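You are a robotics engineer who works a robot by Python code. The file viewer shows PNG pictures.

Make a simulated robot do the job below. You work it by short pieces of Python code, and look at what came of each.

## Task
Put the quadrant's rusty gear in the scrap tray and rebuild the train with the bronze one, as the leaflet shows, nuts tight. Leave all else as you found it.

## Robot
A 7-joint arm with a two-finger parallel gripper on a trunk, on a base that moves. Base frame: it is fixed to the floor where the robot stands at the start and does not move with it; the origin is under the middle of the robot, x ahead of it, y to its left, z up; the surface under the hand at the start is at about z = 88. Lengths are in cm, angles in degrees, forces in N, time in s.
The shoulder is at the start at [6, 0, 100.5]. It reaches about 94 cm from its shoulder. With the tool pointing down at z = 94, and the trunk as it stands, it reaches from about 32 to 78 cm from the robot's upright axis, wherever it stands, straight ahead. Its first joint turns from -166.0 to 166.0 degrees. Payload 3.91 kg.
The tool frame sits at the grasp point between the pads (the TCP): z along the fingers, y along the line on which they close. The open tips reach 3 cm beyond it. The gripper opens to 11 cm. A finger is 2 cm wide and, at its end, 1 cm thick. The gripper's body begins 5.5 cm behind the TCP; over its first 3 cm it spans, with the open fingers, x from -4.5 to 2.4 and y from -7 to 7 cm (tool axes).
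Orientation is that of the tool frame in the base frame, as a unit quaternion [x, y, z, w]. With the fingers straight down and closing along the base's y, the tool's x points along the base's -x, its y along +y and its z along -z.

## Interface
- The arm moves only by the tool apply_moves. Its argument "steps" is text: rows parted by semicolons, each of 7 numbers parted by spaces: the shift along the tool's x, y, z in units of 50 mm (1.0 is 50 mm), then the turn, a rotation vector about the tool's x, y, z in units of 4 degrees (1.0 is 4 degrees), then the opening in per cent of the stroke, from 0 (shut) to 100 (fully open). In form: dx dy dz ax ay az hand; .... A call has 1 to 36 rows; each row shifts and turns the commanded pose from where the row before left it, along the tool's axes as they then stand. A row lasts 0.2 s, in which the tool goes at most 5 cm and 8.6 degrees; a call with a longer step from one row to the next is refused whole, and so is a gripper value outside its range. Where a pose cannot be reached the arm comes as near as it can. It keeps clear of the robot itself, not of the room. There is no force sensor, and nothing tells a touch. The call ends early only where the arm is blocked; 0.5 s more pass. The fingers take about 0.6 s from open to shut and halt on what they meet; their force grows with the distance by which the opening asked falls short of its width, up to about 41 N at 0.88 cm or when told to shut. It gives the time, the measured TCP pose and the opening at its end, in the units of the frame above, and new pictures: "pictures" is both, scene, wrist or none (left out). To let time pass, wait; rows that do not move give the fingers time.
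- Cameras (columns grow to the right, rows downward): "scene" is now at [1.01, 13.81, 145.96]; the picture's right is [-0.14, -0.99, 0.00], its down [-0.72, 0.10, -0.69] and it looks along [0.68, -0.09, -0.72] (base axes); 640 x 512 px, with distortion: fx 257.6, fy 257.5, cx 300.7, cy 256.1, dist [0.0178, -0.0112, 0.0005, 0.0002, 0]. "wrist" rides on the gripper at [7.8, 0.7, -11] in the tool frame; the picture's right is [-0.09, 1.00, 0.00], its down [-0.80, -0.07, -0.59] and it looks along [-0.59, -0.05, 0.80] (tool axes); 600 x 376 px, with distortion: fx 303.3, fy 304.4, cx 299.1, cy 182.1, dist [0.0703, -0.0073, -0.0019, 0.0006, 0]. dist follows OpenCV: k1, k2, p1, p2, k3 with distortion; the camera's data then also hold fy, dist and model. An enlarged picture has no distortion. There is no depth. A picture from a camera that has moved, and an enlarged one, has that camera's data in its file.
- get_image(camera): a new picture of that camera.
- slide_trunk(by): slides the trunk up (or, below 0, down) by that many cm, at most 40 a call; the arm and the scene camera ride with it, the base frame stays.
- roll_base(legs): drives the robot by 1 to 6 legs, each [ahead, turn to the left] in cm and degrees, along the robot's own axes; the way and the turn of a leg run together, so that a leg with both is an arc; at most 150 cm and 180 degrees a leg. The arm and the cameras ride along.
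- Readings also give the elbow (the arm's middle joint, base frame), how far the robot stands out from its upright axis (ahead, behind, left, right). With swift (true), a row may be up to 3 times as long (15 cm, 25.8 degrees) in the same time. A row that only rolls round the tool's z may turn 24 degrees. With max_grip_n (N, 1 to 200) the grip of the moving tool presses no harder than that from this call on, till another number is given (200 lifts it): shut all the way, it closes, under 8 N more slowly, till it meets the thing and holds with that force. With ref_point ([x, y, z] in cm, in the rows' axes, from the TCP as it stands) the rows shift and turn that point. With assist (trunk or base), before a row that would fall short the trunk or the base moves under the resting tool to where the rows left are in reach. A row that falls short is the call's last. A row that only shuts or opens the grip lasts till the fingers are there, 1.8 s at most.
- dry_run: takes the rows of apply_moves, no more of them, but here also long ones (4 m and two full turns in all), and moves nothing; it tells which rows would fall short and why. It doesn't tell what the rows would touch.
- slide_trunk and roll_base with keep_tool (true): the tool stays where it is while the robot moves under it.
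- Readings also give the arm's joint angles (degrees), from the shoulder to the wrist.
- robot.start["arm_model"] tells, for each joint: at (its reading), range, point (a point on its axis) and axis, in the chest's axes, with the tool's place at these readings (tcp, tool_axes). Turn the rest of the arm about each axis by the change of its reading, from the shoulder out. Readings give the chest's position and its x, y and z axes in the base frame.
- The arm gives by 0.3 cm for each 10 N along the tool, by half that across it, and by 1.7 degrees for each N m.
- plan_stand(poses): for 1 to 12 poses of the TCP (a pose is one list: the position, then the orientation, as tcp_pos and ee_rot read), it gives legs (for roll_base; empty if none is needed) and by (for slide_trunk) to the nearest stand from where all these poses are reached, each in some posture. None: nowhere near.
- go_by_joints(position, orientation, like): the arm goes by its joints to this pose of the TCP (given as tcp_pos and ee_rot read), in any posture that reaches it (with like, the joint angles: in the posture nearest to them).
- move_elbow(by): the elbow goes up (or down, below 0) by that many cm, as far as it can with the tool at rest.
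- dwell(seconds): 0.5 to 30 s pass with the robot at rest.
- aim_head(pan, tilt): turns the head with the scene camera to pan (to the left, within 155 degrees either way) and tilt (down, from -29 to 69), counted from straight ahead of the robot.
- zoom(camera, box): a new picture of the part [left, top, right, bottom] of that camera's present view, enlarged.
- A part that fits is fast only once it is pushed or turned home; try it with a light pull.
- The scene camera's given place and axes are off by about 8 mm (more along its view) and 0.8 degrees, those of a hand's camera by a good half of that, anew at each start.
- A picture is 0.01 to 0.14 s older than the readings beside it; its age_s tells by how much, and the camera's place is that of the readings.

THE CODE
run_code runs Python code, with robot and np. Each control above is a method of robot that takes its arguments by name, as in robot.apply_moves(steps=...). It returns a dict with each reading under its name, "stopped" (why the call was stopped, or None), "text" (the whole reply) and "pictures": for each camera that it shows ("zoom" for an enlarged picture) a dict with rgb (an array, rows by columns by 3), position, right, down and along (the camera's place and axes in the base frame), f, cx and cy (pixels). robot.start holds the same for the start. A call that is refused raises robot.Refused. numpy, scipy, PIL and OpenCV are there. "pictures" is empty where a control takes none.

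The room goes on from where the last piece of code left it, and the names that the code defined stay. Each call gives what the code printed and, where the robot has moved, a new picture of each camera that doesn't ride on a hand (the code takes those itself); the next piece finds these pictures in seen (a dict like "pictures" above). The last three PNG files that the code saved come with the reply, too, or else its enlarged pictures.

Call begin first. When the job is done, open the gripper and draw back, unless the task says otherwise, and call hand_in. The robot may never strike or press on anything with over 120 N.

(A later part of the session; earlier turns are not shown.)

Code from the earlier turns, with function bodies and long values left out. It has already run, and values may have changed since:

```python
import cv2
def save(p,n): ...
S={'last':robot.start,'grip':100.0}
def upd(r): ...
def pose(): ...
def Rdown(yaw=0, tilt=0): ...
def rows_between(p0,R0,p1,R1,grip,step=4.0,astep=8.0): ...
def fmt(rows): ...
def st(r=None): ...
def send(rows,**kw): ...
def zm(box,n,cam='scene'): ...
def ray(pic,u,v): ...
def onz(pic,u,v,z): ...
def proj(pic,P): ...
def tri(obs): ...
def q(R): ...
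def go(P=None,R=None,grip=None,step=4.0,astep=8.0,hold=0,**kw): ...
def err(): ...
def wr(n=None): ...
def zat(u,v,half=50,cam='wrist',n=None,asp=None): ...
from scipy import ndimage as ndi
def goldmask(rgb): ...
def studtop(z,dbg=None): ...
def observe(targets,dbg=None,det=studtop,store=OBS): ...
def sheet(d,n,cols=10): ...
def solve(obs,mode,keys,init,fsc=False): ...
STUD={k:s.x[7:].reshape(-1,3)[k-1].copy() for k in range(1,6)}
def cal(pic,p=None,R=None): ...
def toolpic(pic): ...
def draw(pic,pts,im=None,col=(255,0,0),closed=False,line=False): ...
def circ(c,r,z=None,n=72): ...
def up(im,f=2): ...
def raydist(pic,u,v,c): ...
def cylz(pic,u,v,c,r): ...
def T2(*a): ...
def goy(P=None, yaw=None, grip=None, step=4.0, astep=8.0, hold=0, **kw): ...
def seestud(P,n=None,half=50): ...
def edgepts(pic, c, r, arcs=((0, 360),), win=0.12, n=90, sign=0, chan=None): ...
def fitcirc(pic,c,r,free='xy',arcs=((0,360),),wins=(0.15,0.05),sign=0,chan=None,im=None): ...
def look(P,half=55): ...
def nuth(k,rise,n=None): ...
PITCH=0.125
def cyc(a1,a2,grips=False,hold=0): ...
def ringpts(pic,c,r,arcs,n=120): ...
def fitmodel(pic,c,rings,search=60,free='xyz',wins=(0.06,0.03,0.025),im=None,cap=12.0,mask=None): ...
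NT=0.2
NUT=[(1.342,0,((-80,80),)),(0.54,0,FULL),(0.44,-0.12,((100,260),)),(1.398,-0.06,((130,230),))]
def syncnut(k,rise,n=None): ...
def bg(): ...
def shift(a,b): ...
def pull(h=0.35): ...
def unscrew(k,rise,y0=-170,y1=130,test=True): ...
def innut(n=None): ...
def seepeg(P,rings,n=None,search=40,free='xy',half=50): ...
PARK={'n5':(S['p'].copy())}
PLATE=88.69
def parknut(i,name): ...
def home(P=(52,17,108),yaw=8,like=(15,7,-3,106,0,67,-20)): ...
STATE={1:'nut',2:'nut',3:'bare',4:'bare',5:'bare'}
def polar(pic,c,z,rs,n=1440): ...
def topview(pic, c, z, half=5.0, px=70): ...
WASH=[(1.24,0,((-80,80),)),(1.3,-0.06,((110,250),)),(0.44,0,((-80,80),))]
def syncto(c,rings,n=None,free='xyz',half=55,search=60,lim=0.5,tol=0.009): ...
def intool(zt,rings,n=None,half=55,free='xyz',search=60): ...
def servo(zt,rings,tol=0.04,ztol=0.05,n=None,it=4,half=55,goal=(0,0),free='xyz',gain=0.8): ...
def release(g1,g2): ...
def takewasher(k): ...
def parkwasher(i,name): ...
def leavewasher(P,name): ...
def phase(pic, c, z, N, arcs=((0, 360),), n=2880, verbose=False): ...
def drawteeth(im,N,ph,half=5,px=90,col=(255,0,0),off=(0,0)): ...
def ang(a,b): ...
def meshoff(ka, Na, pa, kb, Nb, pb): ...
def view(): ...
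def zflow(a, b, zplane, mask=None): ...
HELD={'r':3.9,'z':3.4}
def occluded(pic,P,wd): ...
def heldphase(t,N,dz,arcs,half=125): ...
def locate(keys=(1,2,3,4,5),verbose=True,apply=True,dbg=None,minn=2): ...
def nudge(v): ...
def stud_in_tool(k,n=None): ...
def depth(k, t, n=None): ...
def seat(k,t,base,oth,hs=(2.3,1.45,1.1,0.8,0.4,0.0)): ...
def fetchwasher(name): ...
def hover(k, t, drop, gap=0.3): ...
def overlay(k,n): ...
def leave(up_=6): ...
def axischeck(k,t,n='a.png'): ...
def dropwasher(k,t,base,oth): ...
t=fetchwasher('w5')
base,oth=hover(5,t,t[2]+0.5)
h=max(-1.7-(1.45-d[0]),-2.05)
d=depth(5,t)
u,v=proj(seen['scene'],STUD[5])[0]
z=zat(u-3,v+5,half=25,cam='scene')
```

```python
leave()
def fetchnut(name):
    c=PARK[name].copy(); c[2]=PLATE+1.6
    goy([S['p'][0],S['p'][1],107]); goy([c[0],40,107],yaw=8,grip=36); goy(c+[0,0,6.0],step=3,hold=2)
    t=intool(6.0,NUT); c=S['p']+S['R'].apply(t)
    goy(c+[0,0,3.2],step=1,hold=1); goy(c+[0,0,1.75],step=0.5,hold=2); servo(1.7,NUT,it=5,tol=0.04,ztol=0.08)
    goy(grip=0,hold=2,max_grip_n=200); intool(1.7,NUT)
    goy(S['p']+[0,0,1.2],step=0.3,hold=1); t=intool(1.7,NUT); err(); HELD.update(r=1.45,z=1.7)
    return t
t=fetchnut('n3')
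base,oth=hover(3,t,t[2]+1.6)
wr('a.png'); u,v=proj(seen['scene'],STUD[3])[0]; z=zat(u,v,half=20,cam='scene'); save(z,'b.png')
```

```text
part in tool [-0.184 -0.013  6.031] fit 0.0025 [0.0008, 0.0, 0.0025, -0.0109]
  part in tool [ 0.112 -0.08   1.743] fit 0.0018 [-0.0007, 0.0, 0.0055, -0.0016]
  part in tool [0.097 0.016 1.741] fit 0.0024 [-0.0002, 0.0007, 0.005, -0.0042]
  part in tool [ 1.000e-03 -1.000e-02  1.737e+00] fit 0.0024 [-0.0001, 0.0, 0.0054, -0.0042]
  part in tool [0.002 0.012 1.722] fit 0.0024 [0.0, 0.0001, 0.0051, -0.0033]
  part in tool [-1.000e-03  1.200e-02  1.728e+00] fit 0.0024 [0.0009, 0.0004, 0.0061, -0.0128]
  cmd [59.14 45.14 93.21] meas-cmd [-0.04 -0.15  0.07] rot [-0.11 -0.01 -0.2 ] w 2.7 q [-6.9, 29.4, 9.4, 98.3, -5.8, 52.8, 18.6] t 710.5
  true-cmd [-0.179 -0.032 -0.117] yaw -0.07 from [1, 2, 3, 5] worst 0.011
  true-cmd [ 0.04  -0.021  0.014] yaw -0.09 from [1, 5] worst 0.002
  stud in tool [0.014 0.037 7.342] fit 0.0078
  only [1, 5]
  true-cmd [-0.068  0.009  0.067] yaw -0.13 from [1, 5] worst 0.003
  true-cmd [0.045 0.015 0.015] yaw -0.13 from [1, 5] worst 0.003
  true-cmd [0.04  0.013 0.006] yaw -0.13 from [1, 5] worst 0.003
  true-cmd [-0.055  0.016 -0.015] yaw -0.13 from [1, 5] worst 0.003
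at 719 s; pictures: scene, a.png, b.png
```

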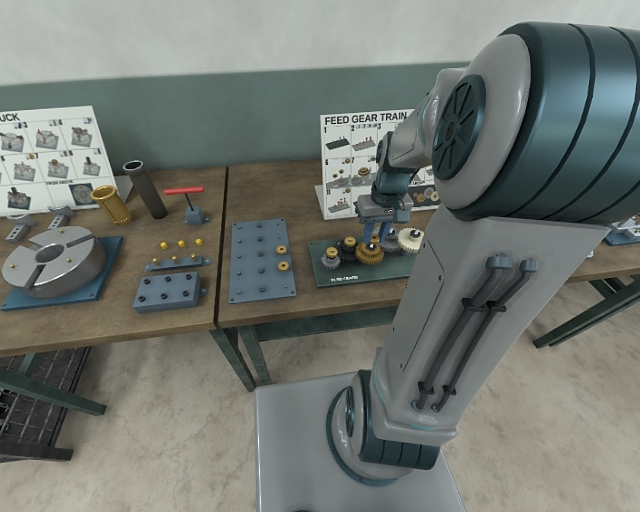

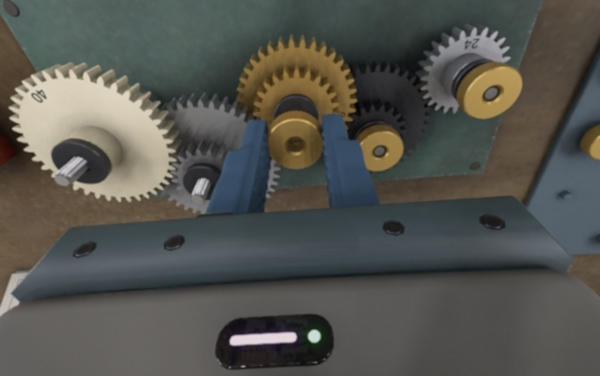

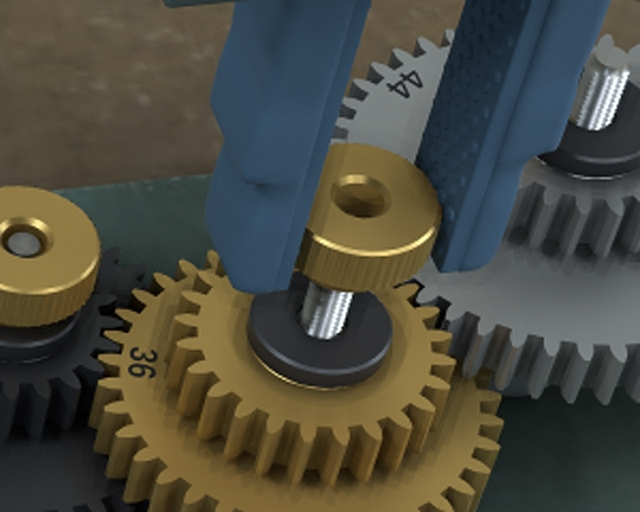

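```python
for h in (-0.3,-0.6,-0.8,-0.95,-1.1):
    goy(base+[0,0,h],step=0.12,hold=2); print(h,end=''); l=locate(keys=oth,apply=False)
    if l is not None and l[2]>0.15: break
intool(1.7,NUT,'a.png'); err()
u,v=proj(seen['scene'],STUD[3])[0]; z=zat(u,v,half=20,cam='scene'); save(z,'b.png')
```

```text
-0.3  true-cmd [-0.047  0.024  0.037] yaw -0.14 from [1, 5] worst 0.003
-0.6  true-cmd [-0.034  0.049 -0.037] yaw -0.14 from [1, 5] worst 0.003
-0.8  true-cmd [-0.013  0.037  0.032] yaw -0.14 from [1, 5] worst 0.003
-0.95  only [1]
-1.1  only [1]
  part in tool [1.000e-03 1.400e-02 1.725e+00] fit 0.0025 [-0.0007, -0.0004, 0.0034, 0.0008]
  cmd [49.63 20.35 98.61] meas-cmd [-0.05  0.04  0.09] rot [ 0.02 -0.23  0.02] w 2.7 q [14.2, 8.0, -1.9, 119.6, 0.3, 52.3, -16.2] t 724.5
at 725 s; pictures: scene, a.png, b.png
```

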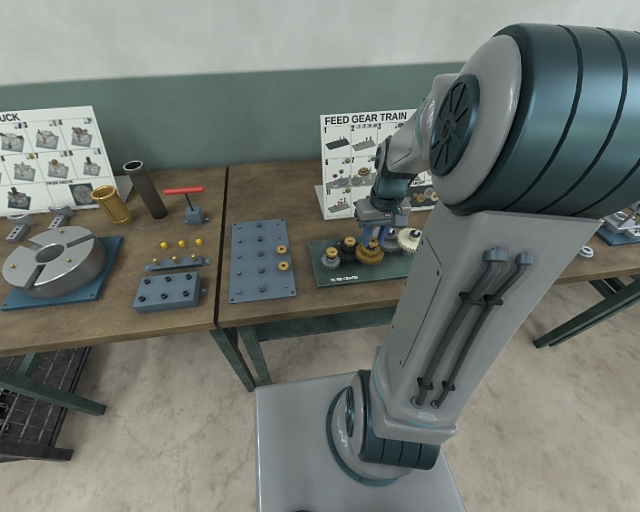

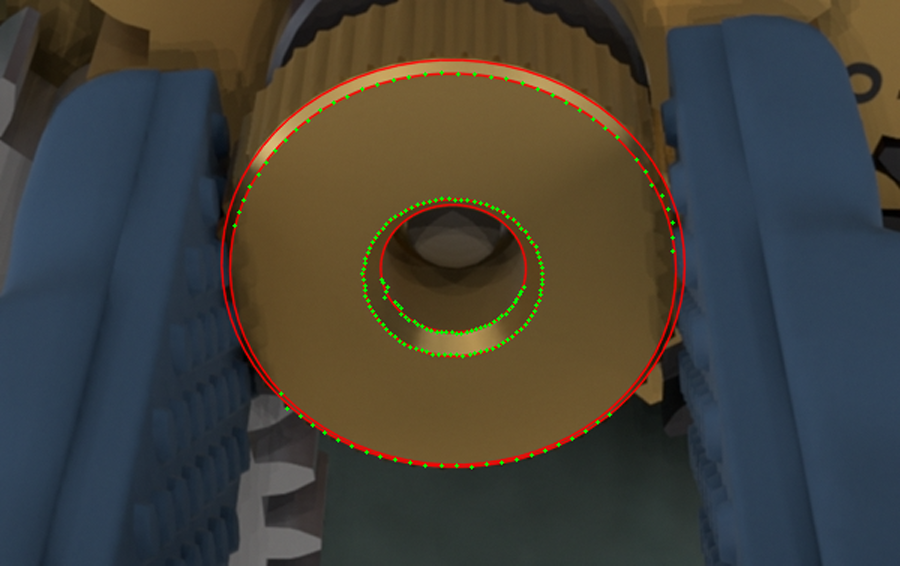

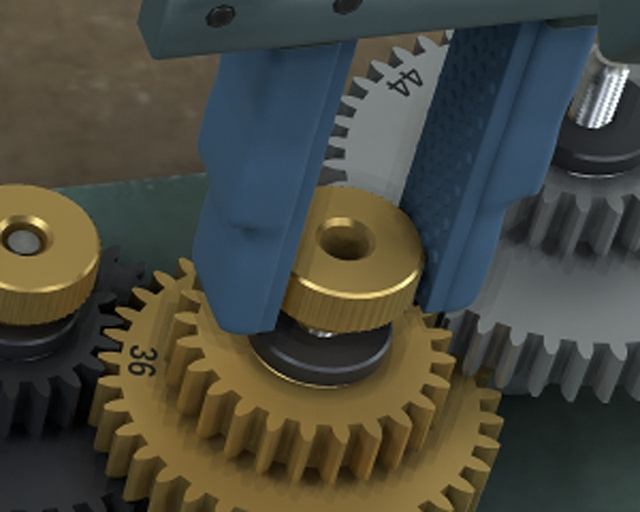

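```python
def nutrise(c,n=None):
    z=look(c,50); im=z['rgb'].copy(); x=fitmodel(z,c,NUT,free='xyz'); c=x[0]
    img=cv2.GaussianBlur(z['rgb'].astype(np.float32),(0,0),1.0)[...,2]; sc_=[]; hs=np.arange(-0.15,0.9,0.005)
    def samp(P): uv=proj(z,P); return ndi.map_coordinates(img,[uv[:,1],uv[:,0]],order=1)
    for h in hs:
        cc=c-[0,0,NT+h]
        a=samp(ringpts(z,cc,0.285,((140,221),))[0]); b=samp(ringpts(z,cc,0.325,((140,221),))[0]); sc_.append(np.mean((a-b)/(a+b+10)))
    h=hs[np.argmax(sc_)]
    if n:
        im=np.clip(im*1.4,0,255).astype(np.uint8); draw(z,circ(c-[0,0,NT+h],0.305),im,line=True); up(im,1.5).save(n)
    return h,c,x[1],max(sc_)
r0=nutrise(S['p']-[0,0,1.72],'a.png'); print(r0)
goy(yaw=-170,astep=8,hold=2); err()
r1=nutrise(S['p']-[0,0,1.72],'b.png'); print(r1)
```

```text
(np.float64(0.5000000000000006), array([49.62681134, 20.3652935 , 96.88936621]), 0.0020559184051655577, np.float32(0.4338775))
  cmd [49.63 20.35 98.61] meas-cmd [ 0.   -0.09  0.12] rot [-0.01  0.11 -0.13] w 2.7 q [-2.1, 8.6, -19.6, 119.6, 3.6, 52.5, 158.7] t 729.6
(np.float64(0.4200000000000005), array([49.61128275, 20.33392008, 96.84901762]), 0.0017627308796317465, np.float32(0.45507705))
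at 730 s; pictures: scene, a.png, b.png
```

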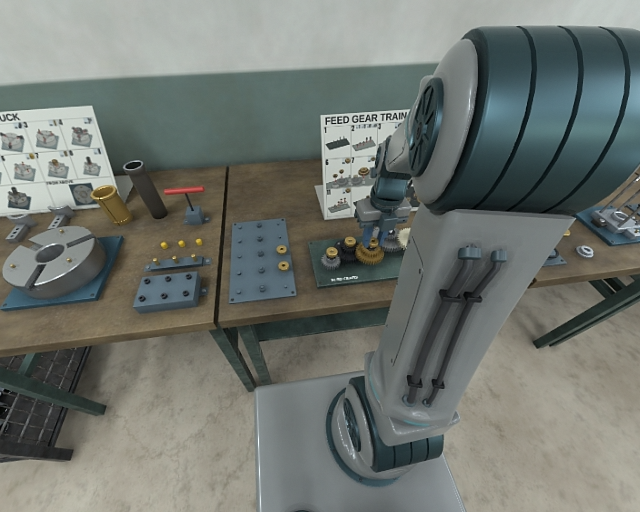

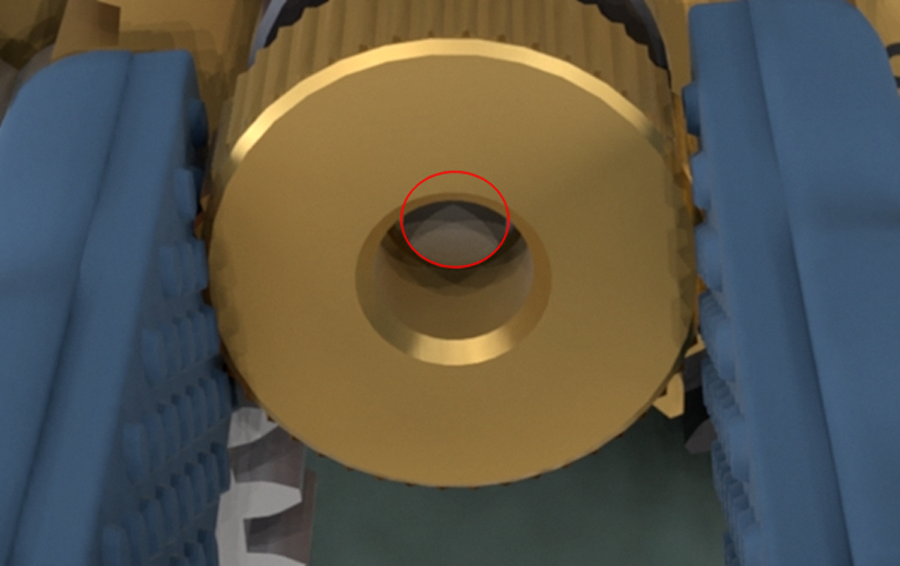

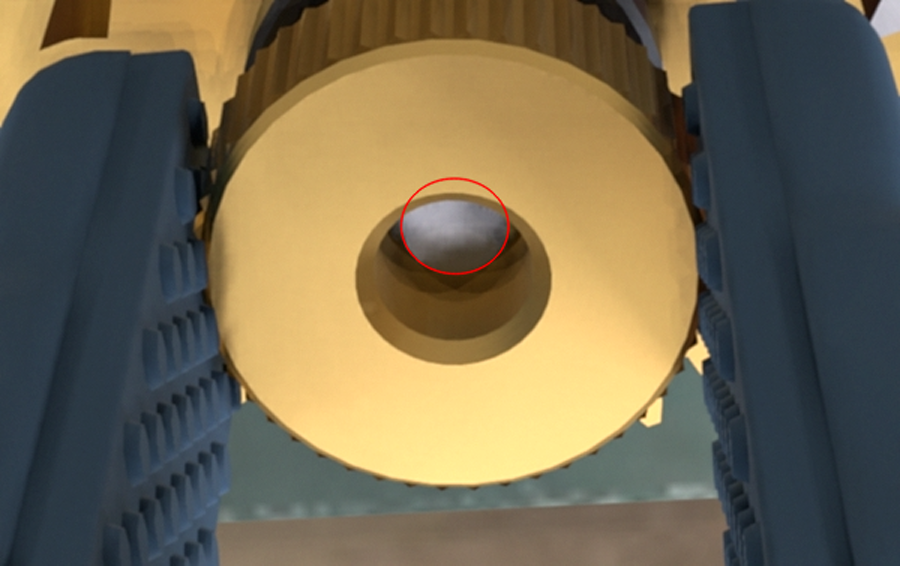

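```python
def knurl(c,N=None):
    z=look(c-[0,0,0.4],50); a0=np.radians(S['yaw']+180); a=np.radians(np.linspace(-50,50,801)); g=z['rgb'].astype(np.float32).mean(2); pr=0
    for dz in np.linspace(-0.15,-0.6,10):
        uv=proj(z,np.stack([c[0]+1.42*np.cos(a+a0),c[1]+1.42*np.sin(a+a0),np.full(len(a),c[2]+dz)],1)); pr=pr+ndi.map_coordinates(g,[uv[:,1],uv[:,0]],order=1,mode='nearest')
    pr=pr/ndi.gaussian_filter1d(pr,40)-1; pr*=np.hanning(len(a))
    if N is None: return [(n,round(abs((pr*np.exp(1j*n*a)).sum()),1)) for n in range(40,80,2)]
    F=(pr*np.exp(1j*N*a)).sum(); return (np.degrees(np.angle(F))/N)%(360/N),abs(F)
print(knurl(r1[1]))
def regrip(k,rise,y0):
    goy(grip=30); goy(grip=36)
    if np.linalg.norm(S['p']-(STUD[k]+[0,0,1.9+rise]))>0.02: goy(STUD[k]+[0,0,1.9+rise],step=1.5)
    goy(yaw=y0,astep=20,hold=1)
    syncnut(k,rise); goy(STUD[k]+[0,0,1.9+rise],hold=1)
    goy(grip=0,hold=1)
def screw(k,rise,y0=130,y1=-170):
    regrip(k,rise,y0); dr=PITCH*(y0-y1)/360
    goy(S['p']-[0,0,dr],yaw=y1,astep=12,hold=1); rise-=dr
    r=nutrise(S['p']-[0,0,1.7],'a.png'); print('  expected %.3f seen %.3f'%(rise,r[0]),'w',S['last']['gripper_width'],S['last']['joint angles'])
    return rise,r[0]
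rise=0.435
for i in range(3): rise,sn=screw(3,rise)
```

```text
[(40, np.float64(4.6)), (42, np.float64(10.2)), (44, np.float64(14.5)), (46, np.float64(15.7)), (48, np.float64(14.4)), (50, np.float64(11.5)), (52, np.float64(6.4)), (54, np.float64(2.0)), (56, np.float64(4.1)), (58, np.float64(3.2)), (60, np.float64(0.7)), (62, np.float64(0.6)), (64, np.float64(0.3)), (66, np.float64(1.2)), (68, np.float64(2.1)), (70, np.float64(2.6)), (72, np.float64(2.5)), (74, np.float64(2.1)), (76, np.float64(1.7)), (78, np.float64(1.3))]
  sync [ 0.003 -0.016  0.04 ] fit 0.0025  expected 0.331 seen 0.310 w 2.69 [-3.6, 8.7, -21.2, 119.7, 3.8, 52.3, 158.4]
  sync [-0.002 -0.048  0.062] fit 0.0026  expected 0.227 seen 0.205 w 2.67 [-4.7, 8.9, -22.4, 119.7, 4.2, 52.4, 158.2]
  sync [0.038 0.002 0.075] fit 0.0026  expected 0.122 seen 0.085 w 2.69 [-0.9, 8.5, -18.1, 119.9, 3.0, 52.0, 159.6]
at 764 s; pictures: scene, a.png
```

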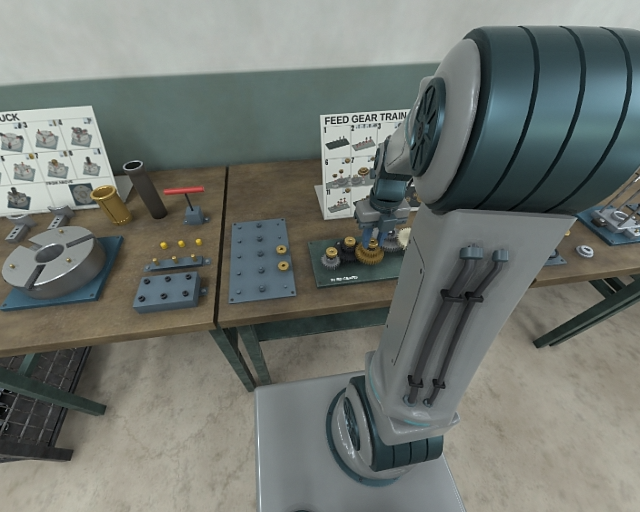

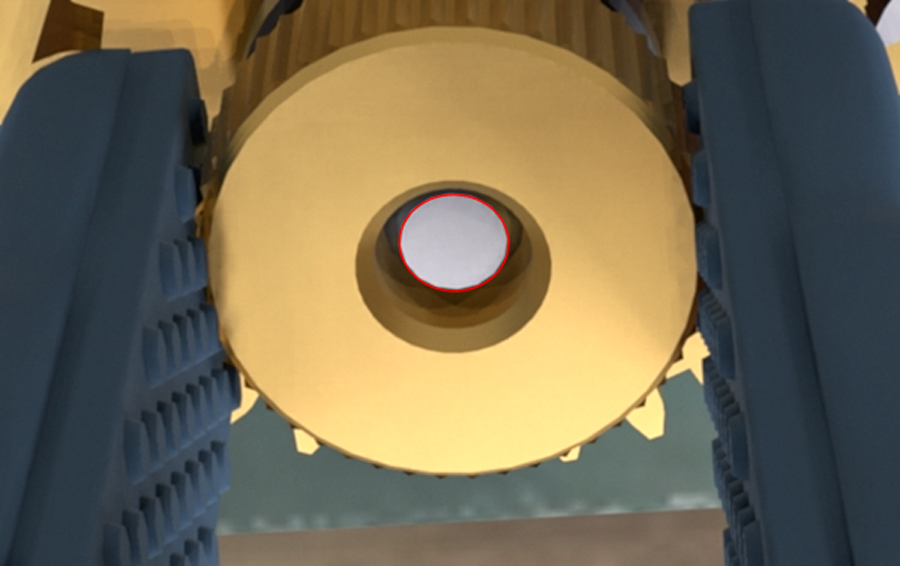

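```python
NK=46; PK=360/NK
def yawlag():
    p,R=pose(); return np.degrees((R*S['R'].inv()).as_rotvec())[2]
def creep(k,rise,ymin=-170,step=11.7,first=0):
    c=nutrise(S['p']-[0,0,1.7])[1]; tt=S['R'].inv().apply(c-S['p']); k0=knurl(c,NK)[0]; prev=k0; slips=0; n=0
    while S['yaw']-step>=ymin-1e-6:
        st_=first if (n==0 and first) else step; n+=1
        dr=min(PITCH*st_/360,max(rise,0)); goy(S['p']-[0,0,dr],yaw=S['yaw']-st_,astep=6,hold=1); rise-=dr
        c=S['p']+S['R'].apply(tt); kp,m=knurl(c,NK); dk=(kp-prev+PK/2)%PK-PK/2; prev=kp; lag=yawlag()
        print('   yaw %.0f rise %.3f knurl step %+.2f (%.0f) lag %+.2f w %.2f %s'%(S['yaw'],rise,dk,m,lag,S['last']['gripper_width'],S['last']['stopped'] or ''))
        if abs(dk)>1.2 or lag>1.5 or S['last']['stopped']: return rise,True
    return rise,False
regrip(3,rise,130); print()
rise,tight=creep(3,rise,first=150); print(tight,nutrise(S['p']-[0,0,1.7],'a.png')[0])
```

```text
sync [-0.006  0.045  0.16 ] fit 0.0025
   yaw -20 rise 0.070 knurl step +3.37 (7) lag -0.39 w 2.69 
True 0.05500000000000019
at 776 s; pictures: scene, a.png
```

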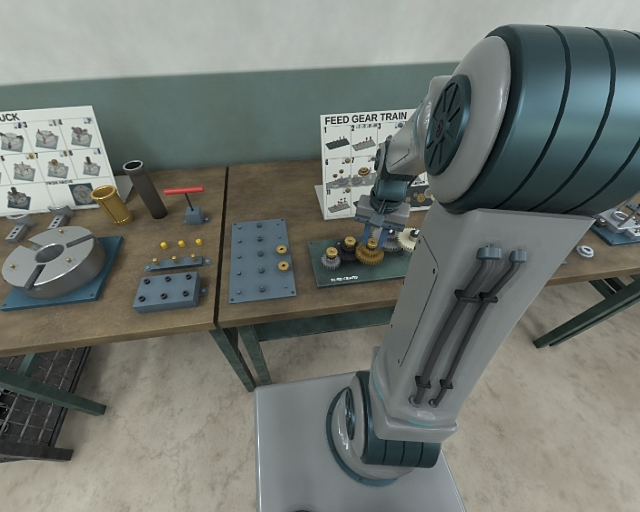

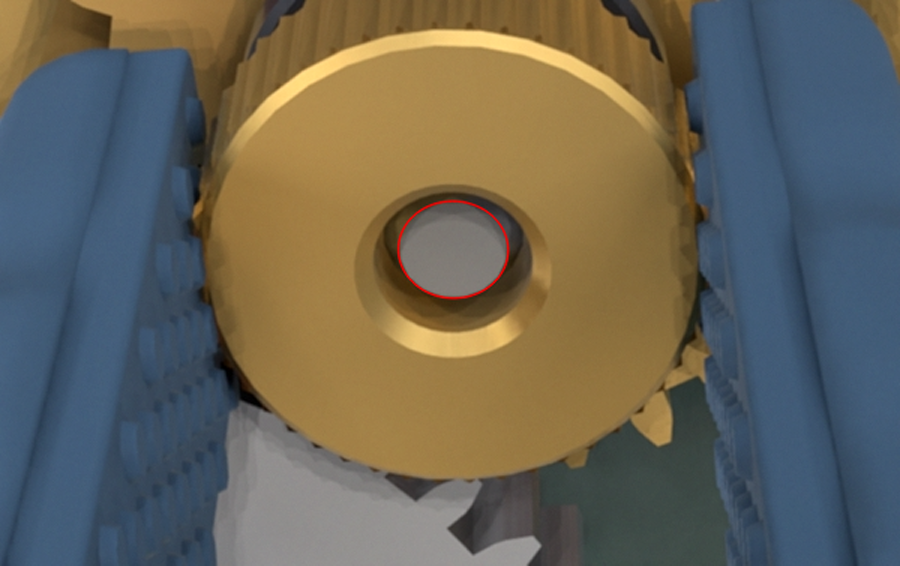

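```python
rise,tight=creep(3,rise); print(tight,nutrise(S['p']-[0,0,1.7],'a.png')[0]); err()
```

```text
yaw -32 rise 0.066 knurl step -0.30 (6) lag -0.21 w 2.69 
   yaw -43 rise 0.062 knurl step -0.36 (4) lag -0.14 w 2.69 
   yaw -55 rise 0.058 knurl step +0.23 (2) lag -0.44 w 2.69 
   yaw -67 rise 0.054 knurl step +1.43 (4) lag -0.10 w 2.69 
True 0.03500000000000017
  cmd [49.63 20.36 98.34] meas-cmd [ 0.08 -0.18  0.06] rot [-0.16 -0.03 -0.1 ] w 2.69 q [6.8, 8.5, -9.9, 119.9, 1.7, 51.6, 57.1] t 778.7
at 779 s; pictures: scene, a.png
```

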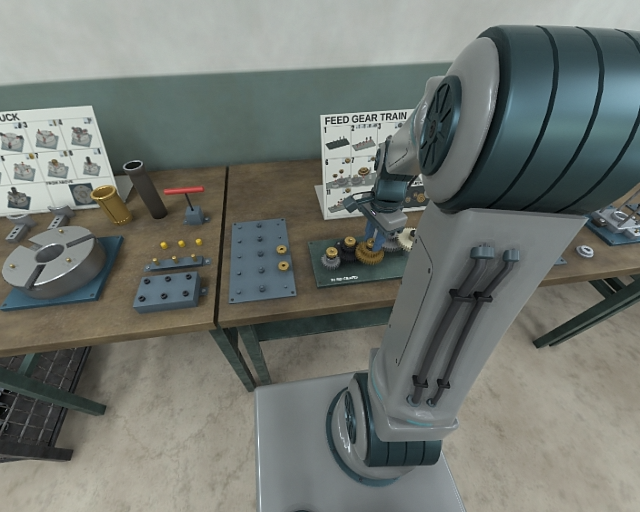

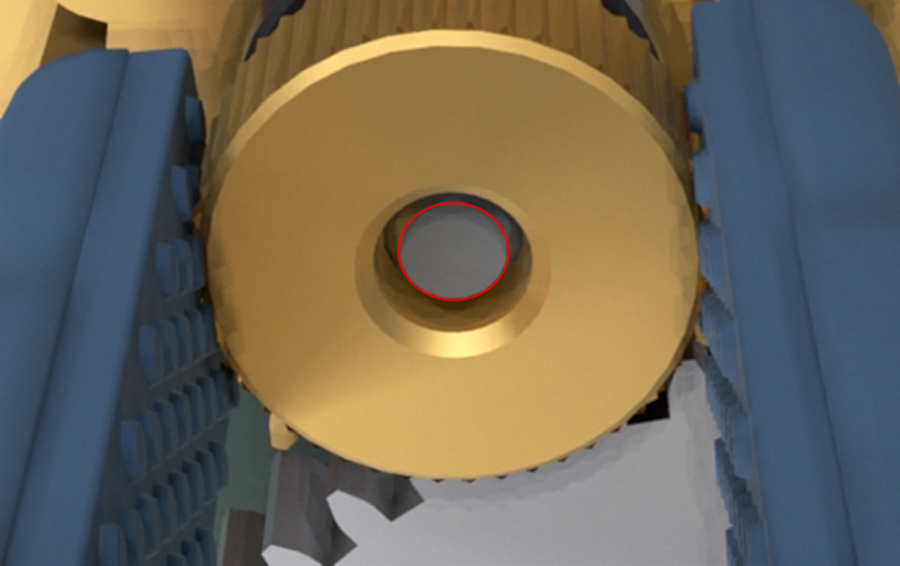

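```python
def knurl(c,N=46,n=None):
    z=look(c-[0,0,0.95]+S['R'].apply([0.6,0,0]),50); a0=np.radians(S['yaw']+180); a=np.radians(np.linspace(-48,48,481))
    rgb=z['rgb'].astype(np.float32); g=np.clip(((rgb[...,0]-rgb[...,2])/(rgb[...,0]+rgb[...,2]+10)-0.08)/0.15,0,1); pr=0
    for r in np.linspace(1.28,1.52,25):
        uv=proj(z,np.stack([c[0]+r*np.cos(a+a0),c[1]+r*np.sin(a+a0),np.full(len(a),c[2]-0.97)],1)); pr=pr+ndi.map_coordinates(g,[uv[:,1],uv[:,0]],order=1,mode='nearest')
    if n:
        im=z['rgb'].copy(); draw(z,circ(c-[0,0,0.97],1.28),im,line=True); draw(z,circ(c-[0,0,0.97],1.52),im,line=True); up(im,1.5).save(n)
    pr=pr-ndi.gaussian_filter1d(pr,25); pr*=np.hanning(len(a))
    if N is None: return [(n,round(abs((pr*np.exp(1j*n*a)).sum()),1)) for n in range(42,52)]
    F=(pr*np.exp(1j*N*a)).sum(); return (np.degrees(np.angle(F))/N)%(360/N),abs(F)
c=nutrise(S['p']-[0,0,1.7])[1]; print(knurl(c,None,'b.png'))
rise,tight=creep(3,rise); print(tight,nutrise(S['p']-[0,0,1.7],'a.png')[0]); err()
```

```text
[(42, np.float64(41.3)), (43, np.float64(71.6)), (44, np.float64(106.4)), (45, np.float64(139.9)), (46, np.float64(165.6)), (47, np.float64(178.0)), (48, np.float64(174.4)), (49, np.float64(155.5)), (50, np.float64(125.2)), (51, np.float64(89.5))]
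   yaw -78 rise 0.050 knurl step -0.01 (165) lag -0.38 w 2.69 
   yaw -90 rise 0.046 knurl step +0.03 (161) lag -0.29 w 2.69 
   yaw -102 rise 0.042 knurl step +0.03 (165) lag -0.28 w 2.69 
   yaw -114 rise 0.038 knurl step -0.02 (158) lag -0.32 w 2.69 
   yaw -125 rise 0.034 knurl step -0.07 (144) lag -0.03 w 2.69 
   yaw -137 rise 0.030 knurl step -0.13 (131) lag -0.04 w 2.69 
   yaw -149 rise 0.026 knurl step -0.03 (122) lag +0.13 w 2.69 
   yaw -160 rise 0.022 knurl step -0.09 (87) lag -0.26 w 2.69 
False -0.00999999999999987
  cmd [49.63 20.36 98.31] meas-cmd [-0.11 -0.16 -0.02] rot [-0.06  0.34 -0.26] w 2.69 q [-2.1, 8.9, -19.6, 119.9, 3.6, 52.0, 149.1] t 785.3
at 785 s; pictures: scene, b.png, a.png
```

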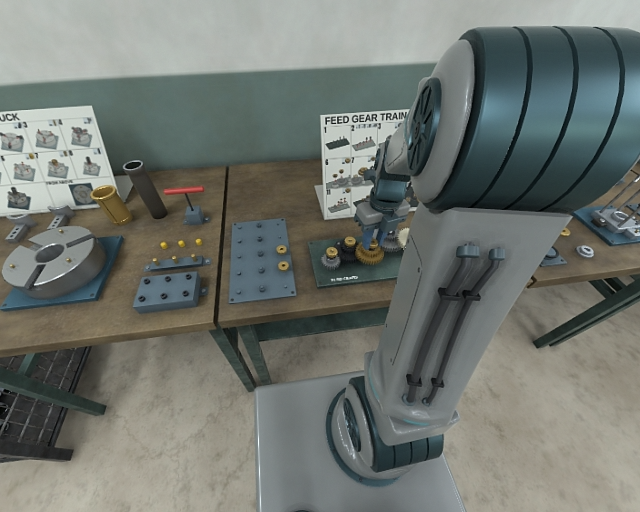

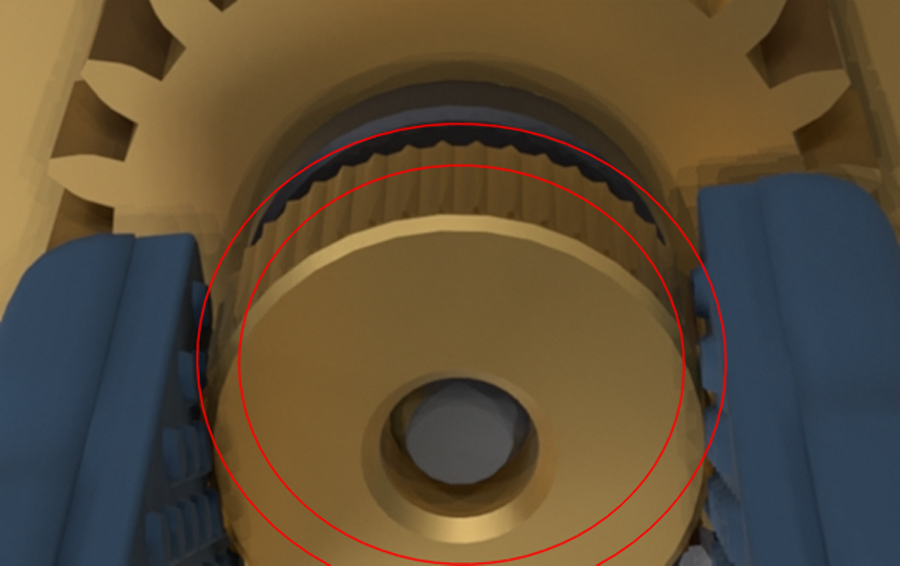

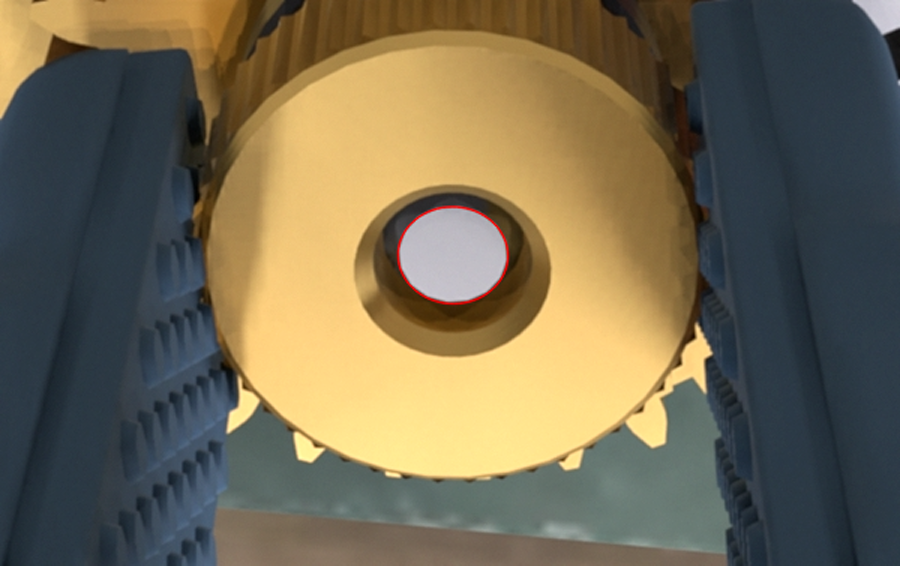

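```python
NK=48; PK=7.5
regrip(3,rise,70); print()
rise,tight=creep(3,rise,step=9.5); print(tight,nutrise(S['p']-[0,0,1.7],'a.png')[0]); err()
```

```text
sync [-0.034  0.007  0.025] fit 0.0025
   yaw 60 rise 0.018 knurl step +0.02 (168) lag +0.01 w 2.70 
   yaw 51 rise 0.015 knurl step -0.01 (169) lag +0.03 w 2.70 
   yaw 42 rise 0.012 knurl step +0.01 (168) lag +0.08 w 2.70 
   yaw 32 rise 0.008 knurl step +0.03 (167) lag +0.16 w 2.70 
   yaw 22 rise 0.005 knurl step +0.01 (168) lag +0.34 w 2.70 
   yaw 13 rise 0.002 knurl step -0.04 (165) lag +0.10 w 2.70 
   yaw 4 rise 0.000 knurl step +0.00 (162) lag -0.06 w 2.70 
   yaw -6 rise 0.000 knurl step +0.01 (165) lag +0.38 w 2.70 
   yaw -16 rise 0.000 knurl step +0.00 (165) lag +0.10 w 2.70 
   yaw -25 rise 0.000 knurl step +0.01 (164) lag +0.29 w 2.70 
   yaw -34 rise 0.000 knurl step +0.03 (164) lag +0.67 w 2.70 
   yaw -44 rise 0.000 knurl step +0.02 (166) lag +0.31 w 2.70 
   yaw -54 rise 0.000 knurl step +0.09 (169) lag +0.52 w 2.70 
   yaw -63 rise 0.000 knurl step +1.89 (148) lag +0.33 w 2.71 
True -0.024999999999999883
  cmd [49.63 20.36 98.29] meas-cmd [ 0.   -0.05 -0.03] rot [ 0.04 -0.16  0.33] w 2.71 q [6.3, 8.5, -10.5, 120.1, 2.2, 51.5, 52.5] t 801.4
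at 801 s; pictures: scene, a.png
```

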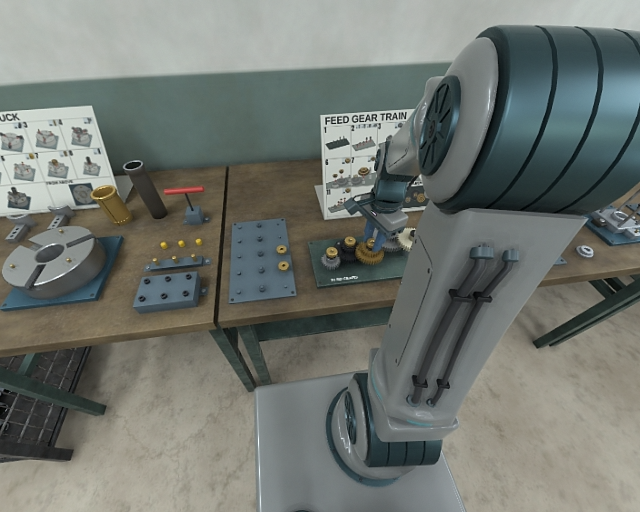

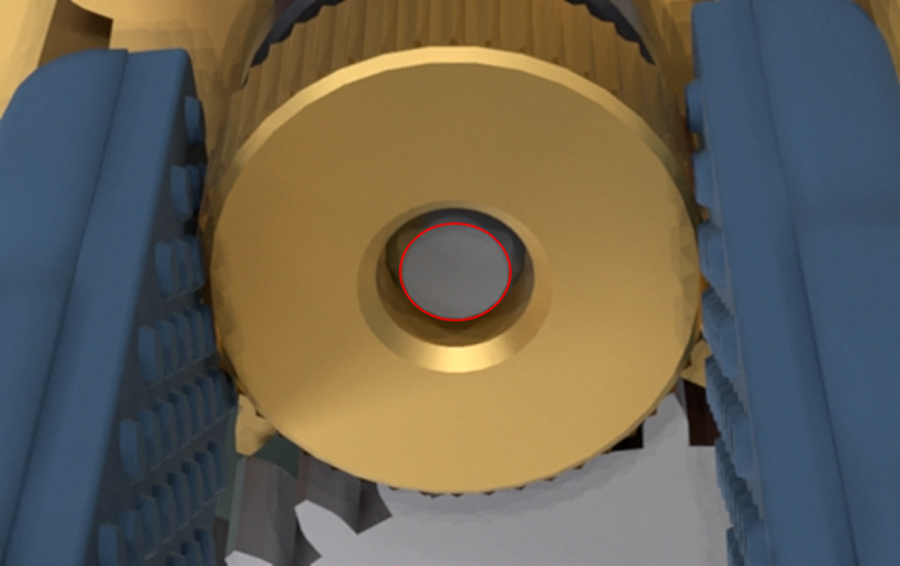

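```python
def confirm(n=4,step=3.0):
    c=nutrise(S['p']-[0,0,1.7])[1]; tt=S['R'].inv().apply(c-S['p']); prev=knurl(c,NK)[0]; out=[]
    for i in range(n):
        goy(yaw=S['yaw']-step,astep=3,hold=2); kp,m=knurl(S['p']+S['R'].apply(tt),NK); dk=(kp-prev+1.5)%PK-1.5; prev=kp
        print('   hand turned %.1f, slip %.2f, lag %+.2f'%(step,dk,yawlag())); out.append(dk)
    return out
confirm(); print(nutrise(S['p']-[0,0,1.7],'a.png')[0])
```

```text
hand turned 3.0, slip 0.67, lag +0.40
   hand turned 3.0, slip 0.33, lag +0.19
   hand turned 3.0, slip 1.24, lag +0.55
   hand turned 3.0, slip 2.29, lag +0.21
-0.024999999999999883
at 805 s; pictures: scene, a.png
```

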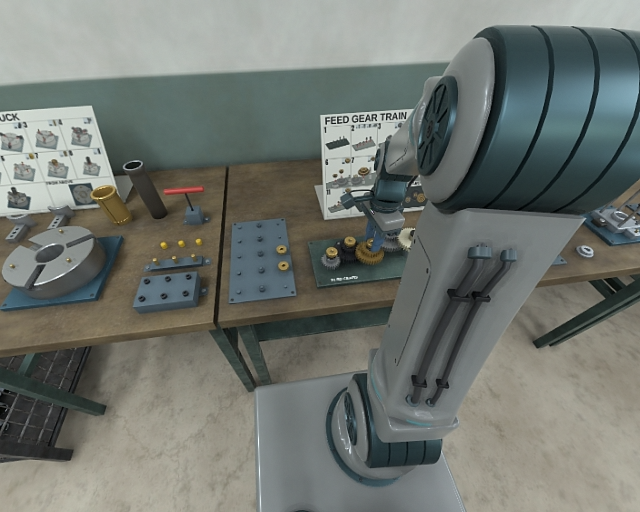

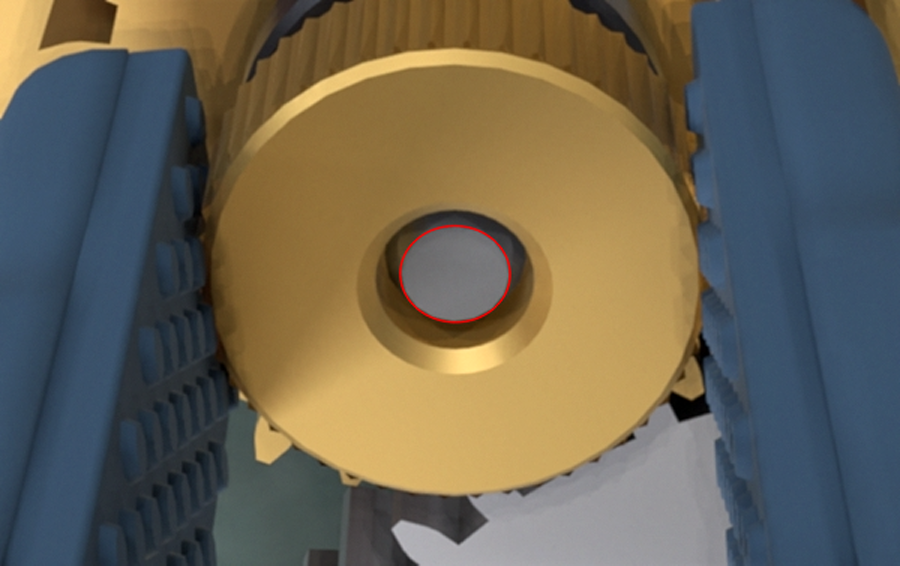

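```python
o=confirm(6); err(); print(nutrise(S['p']-[0,0,1.7],'a.png')[0])
```

```text
hand turned 3.0, slip 1.95, lag +0.34
   hand turned 3.0, slip 2.32, lag +0.41
   hand turned 3.0, slip 2.30, lag +0.49
   hand turned 3.0, slip 2.35, lag +0.40
   hand turned 3.0, slip 2.08, lag +0.49
   hand turned 3.0, slip 2.38, lag +0.25
  cmd [49.63 20.36 98.29] meas-cmd [ 0.03 -0.    0.02] rot [0.   0.   0.25] w 2.68 q [3.4, 8.6, -13.5, 119.8, 2.6, 51.9, 82.4] t 808.9
-0.029999999999999888
at 809 s; pictures: scene, a.png
```

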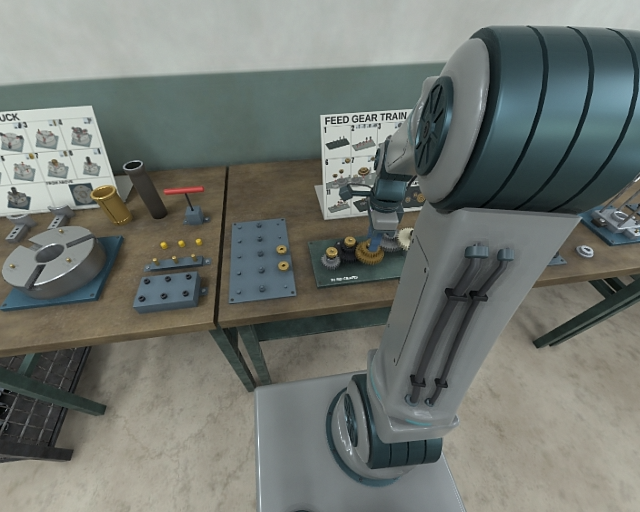

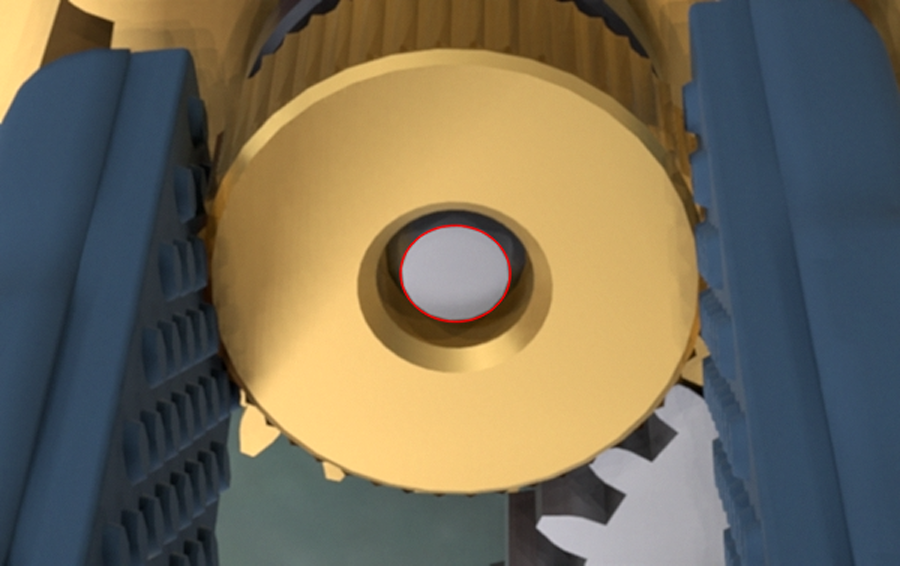

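```python
o=confirm(4)
def leavenut(k):
    goy(grip=30); goy(grip=36,hold=1); HELD['r']=0; STATE[k]='nut'
    print('  open:',nutrise(S['p']-[0,0,1.7])[0])
    goy(S['p']+[0,0,2.5],step=0.8); goy([S['p'][0],S['p'][1],107],step=2); goy(yaw=8,astep=15)
leavenut(3)
for k in (2,3):
    goy(STUD[k]+[0,0,9],hold=2); print(k,nutrise(STUD[k]+[0,0,NT],'a.png' if k==2 else 'b.png'))
```

```text
hand turned 3.0, slip 2.10, lag +0.41
   hand turned 3.0, slip 2.27, lag +0.56
   hand turned 3.0, slip 2.51, lag +0.48
   hand turned 3.0, slip 2.18, lag +0.46
  open: -0.0399999999999999
2 (np.float64(-0.01999999999999988), array([51.53610418, 25.48486253, 95.19142914]), 0.0017249362350739705, np.float32(0.506761))
3 (np.float64(-0.024999999999999883), array([49.70020013, 20.3138922 , 96.57970758]), 0.0017883151051596435, np.float32(0.44729674))
at 820 s; pictures: scene, a.png, b.png
```

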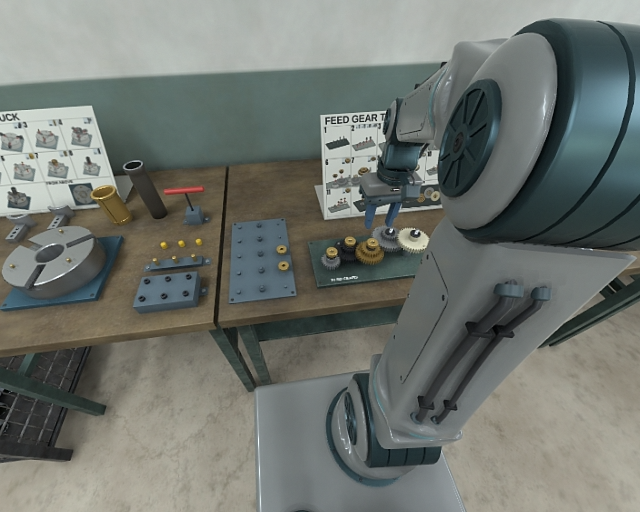

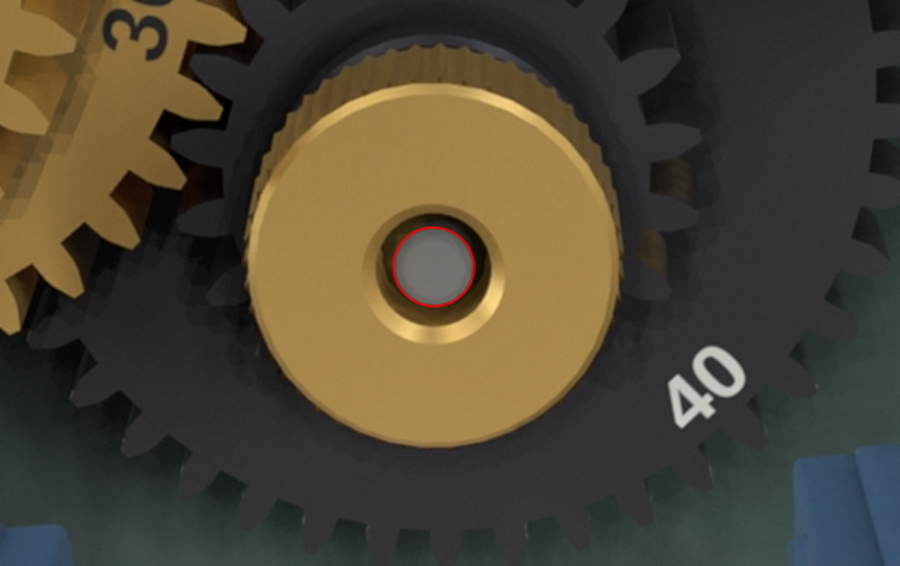

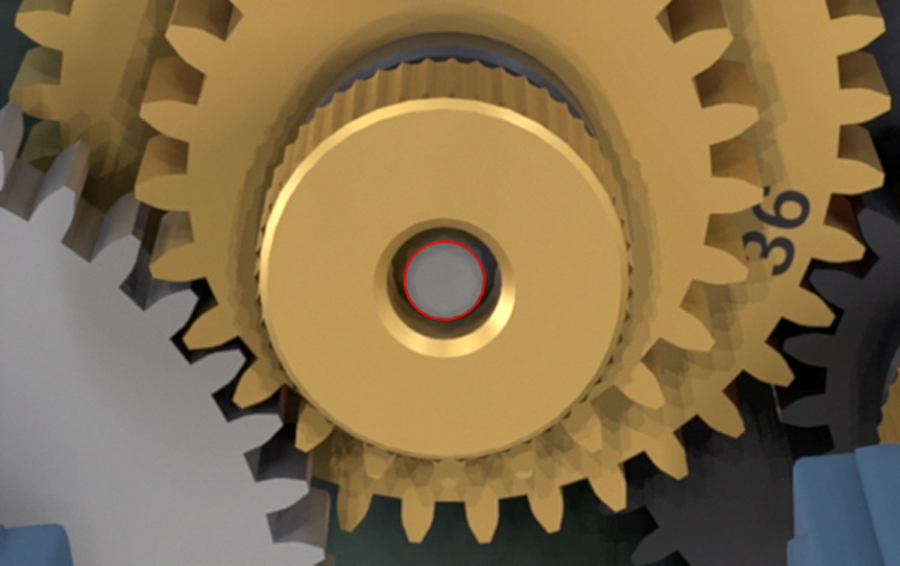

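```python
def startnut(k,name):
    t=fetchnut(name)
    base,oth=hover(k,t,t[2]+1.6)
    for h in (-0.3,-0.6,-0.85,-1.08):
        goy(base+[0,0,h],step=0.12,hold=2); print(h,end=''); l=locate(keys=oth,apply=False)
        if l is not None and l[2]>0.15 and h>-0.9: print('held up early'); return None
    r0=nutrise(S['p']-[0,0,1.72],'a.png'); print(r0); assert r0[0]<0.6
    goy(yaw=-170,astep=8,hold=2); err()
    r1=nutrise(S['p']-[0,0,1.72],'b.png'); print(r1)
    return r1[0]
goy([52,17,107],hold=2); locate()
r1=startnut(4,'n4')
```

```text
true-cmd [ 0.008 -0.001 -0.033] yaw -0.22 from [1, 2, 3, 4, 5] worst 0.010
  part in tool [-0.108  0.117  6.084] fit 0.0024 [-0.0, 0.0009, 0.0024, -0.0202]
  part in tool [ 0.092 -0.058  1.792] fit 0.0025 [0.0008, -0.0001, 0.005, -0.0025]
  part in tool [0.077 0.036 1.688] fit 0.0024 [0.0008, 0.0001, 0.0046, -0.004]
  part in tool [-0.018  0.01   1.679] fit 0.0018 [-0.0004, 0.0001, 0.0043, -0.0016]
  part in tool [-0.023  0.013  1.69 ] fit 0.0018 [0.0002, 0.0001, 0.0059, -0.0056]
  part in tool [-0.026  0.012  1.697] fit 0.0023 [0.0009, 0.0008, 0.0068, -0.0089]
  cmd [53.17 44.31 93.16] meas-cmd [ 0.   -0.19  0.05] rot [ 0.01 -0.11 -0.2 ] w 2.67 q [-14.2, 21.8, 1.9, 110.5, -0.9, 47.6, 16.8] t 830.0
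  true-cmd [-0.181 -0.133 -0.054] yaw -0.20 from [2, 3, 4, 5] worst 0.004
  true-cmd [0.025 0.011 0.047] yaw -0.24 from [2, 3, 5] worst 0.005
  stud in tool [-6.000e-03 -3.000e-03  7.344e+00] fit 0.0060
  true-cmd [-0.016  0.018  0.003] yaw -0.22 from [2, 3, 5] worst 0.004
  true-cmd [0.012 0.016 0.045] yaw -0.23 from [2, 3, 5] worst 0.005
-0.3  true-cmd [0.01  0.031 0.008] yaw -0.22 from [2, 3, 5] worst 0.004
-0.6  true-cmd [ 0.027  0.035 -0.002] yaw -0.23 from [2, 3, 5] worst 0.005
-0.85  true-cmd [-0.004  0.022  0.016] yaw -0.22 from [2, 3, 5] worst 0.004
-1.08  true-cmd [ 0.019 -0.005  0.129] yaw -0.24 from [2, 3, 5] worst 0.005
(np.float64(0.48500000000000054), array([53.58765053, 14.84086213, 98.35059853]), 0.0025159027102048537, np.float32(0.7022386))
  cmd [ 53.57  14.82 100.03] meas-cmd [0.02 0.05 0.03] rot [ 0.1   0.12 -0.13] w 2.67 q [-11.8, 17.2, -40.6, 109.3, 13.0, 58.2, 143.7] t 846.5
(np.float64(0.4250000000000005), array([53.5598859 , 14.80471992, 98.34634544]), 0.0025710270100504085, np.float32(0.47595102))
at 847 s; pictures: scene, a.png, b.png
```

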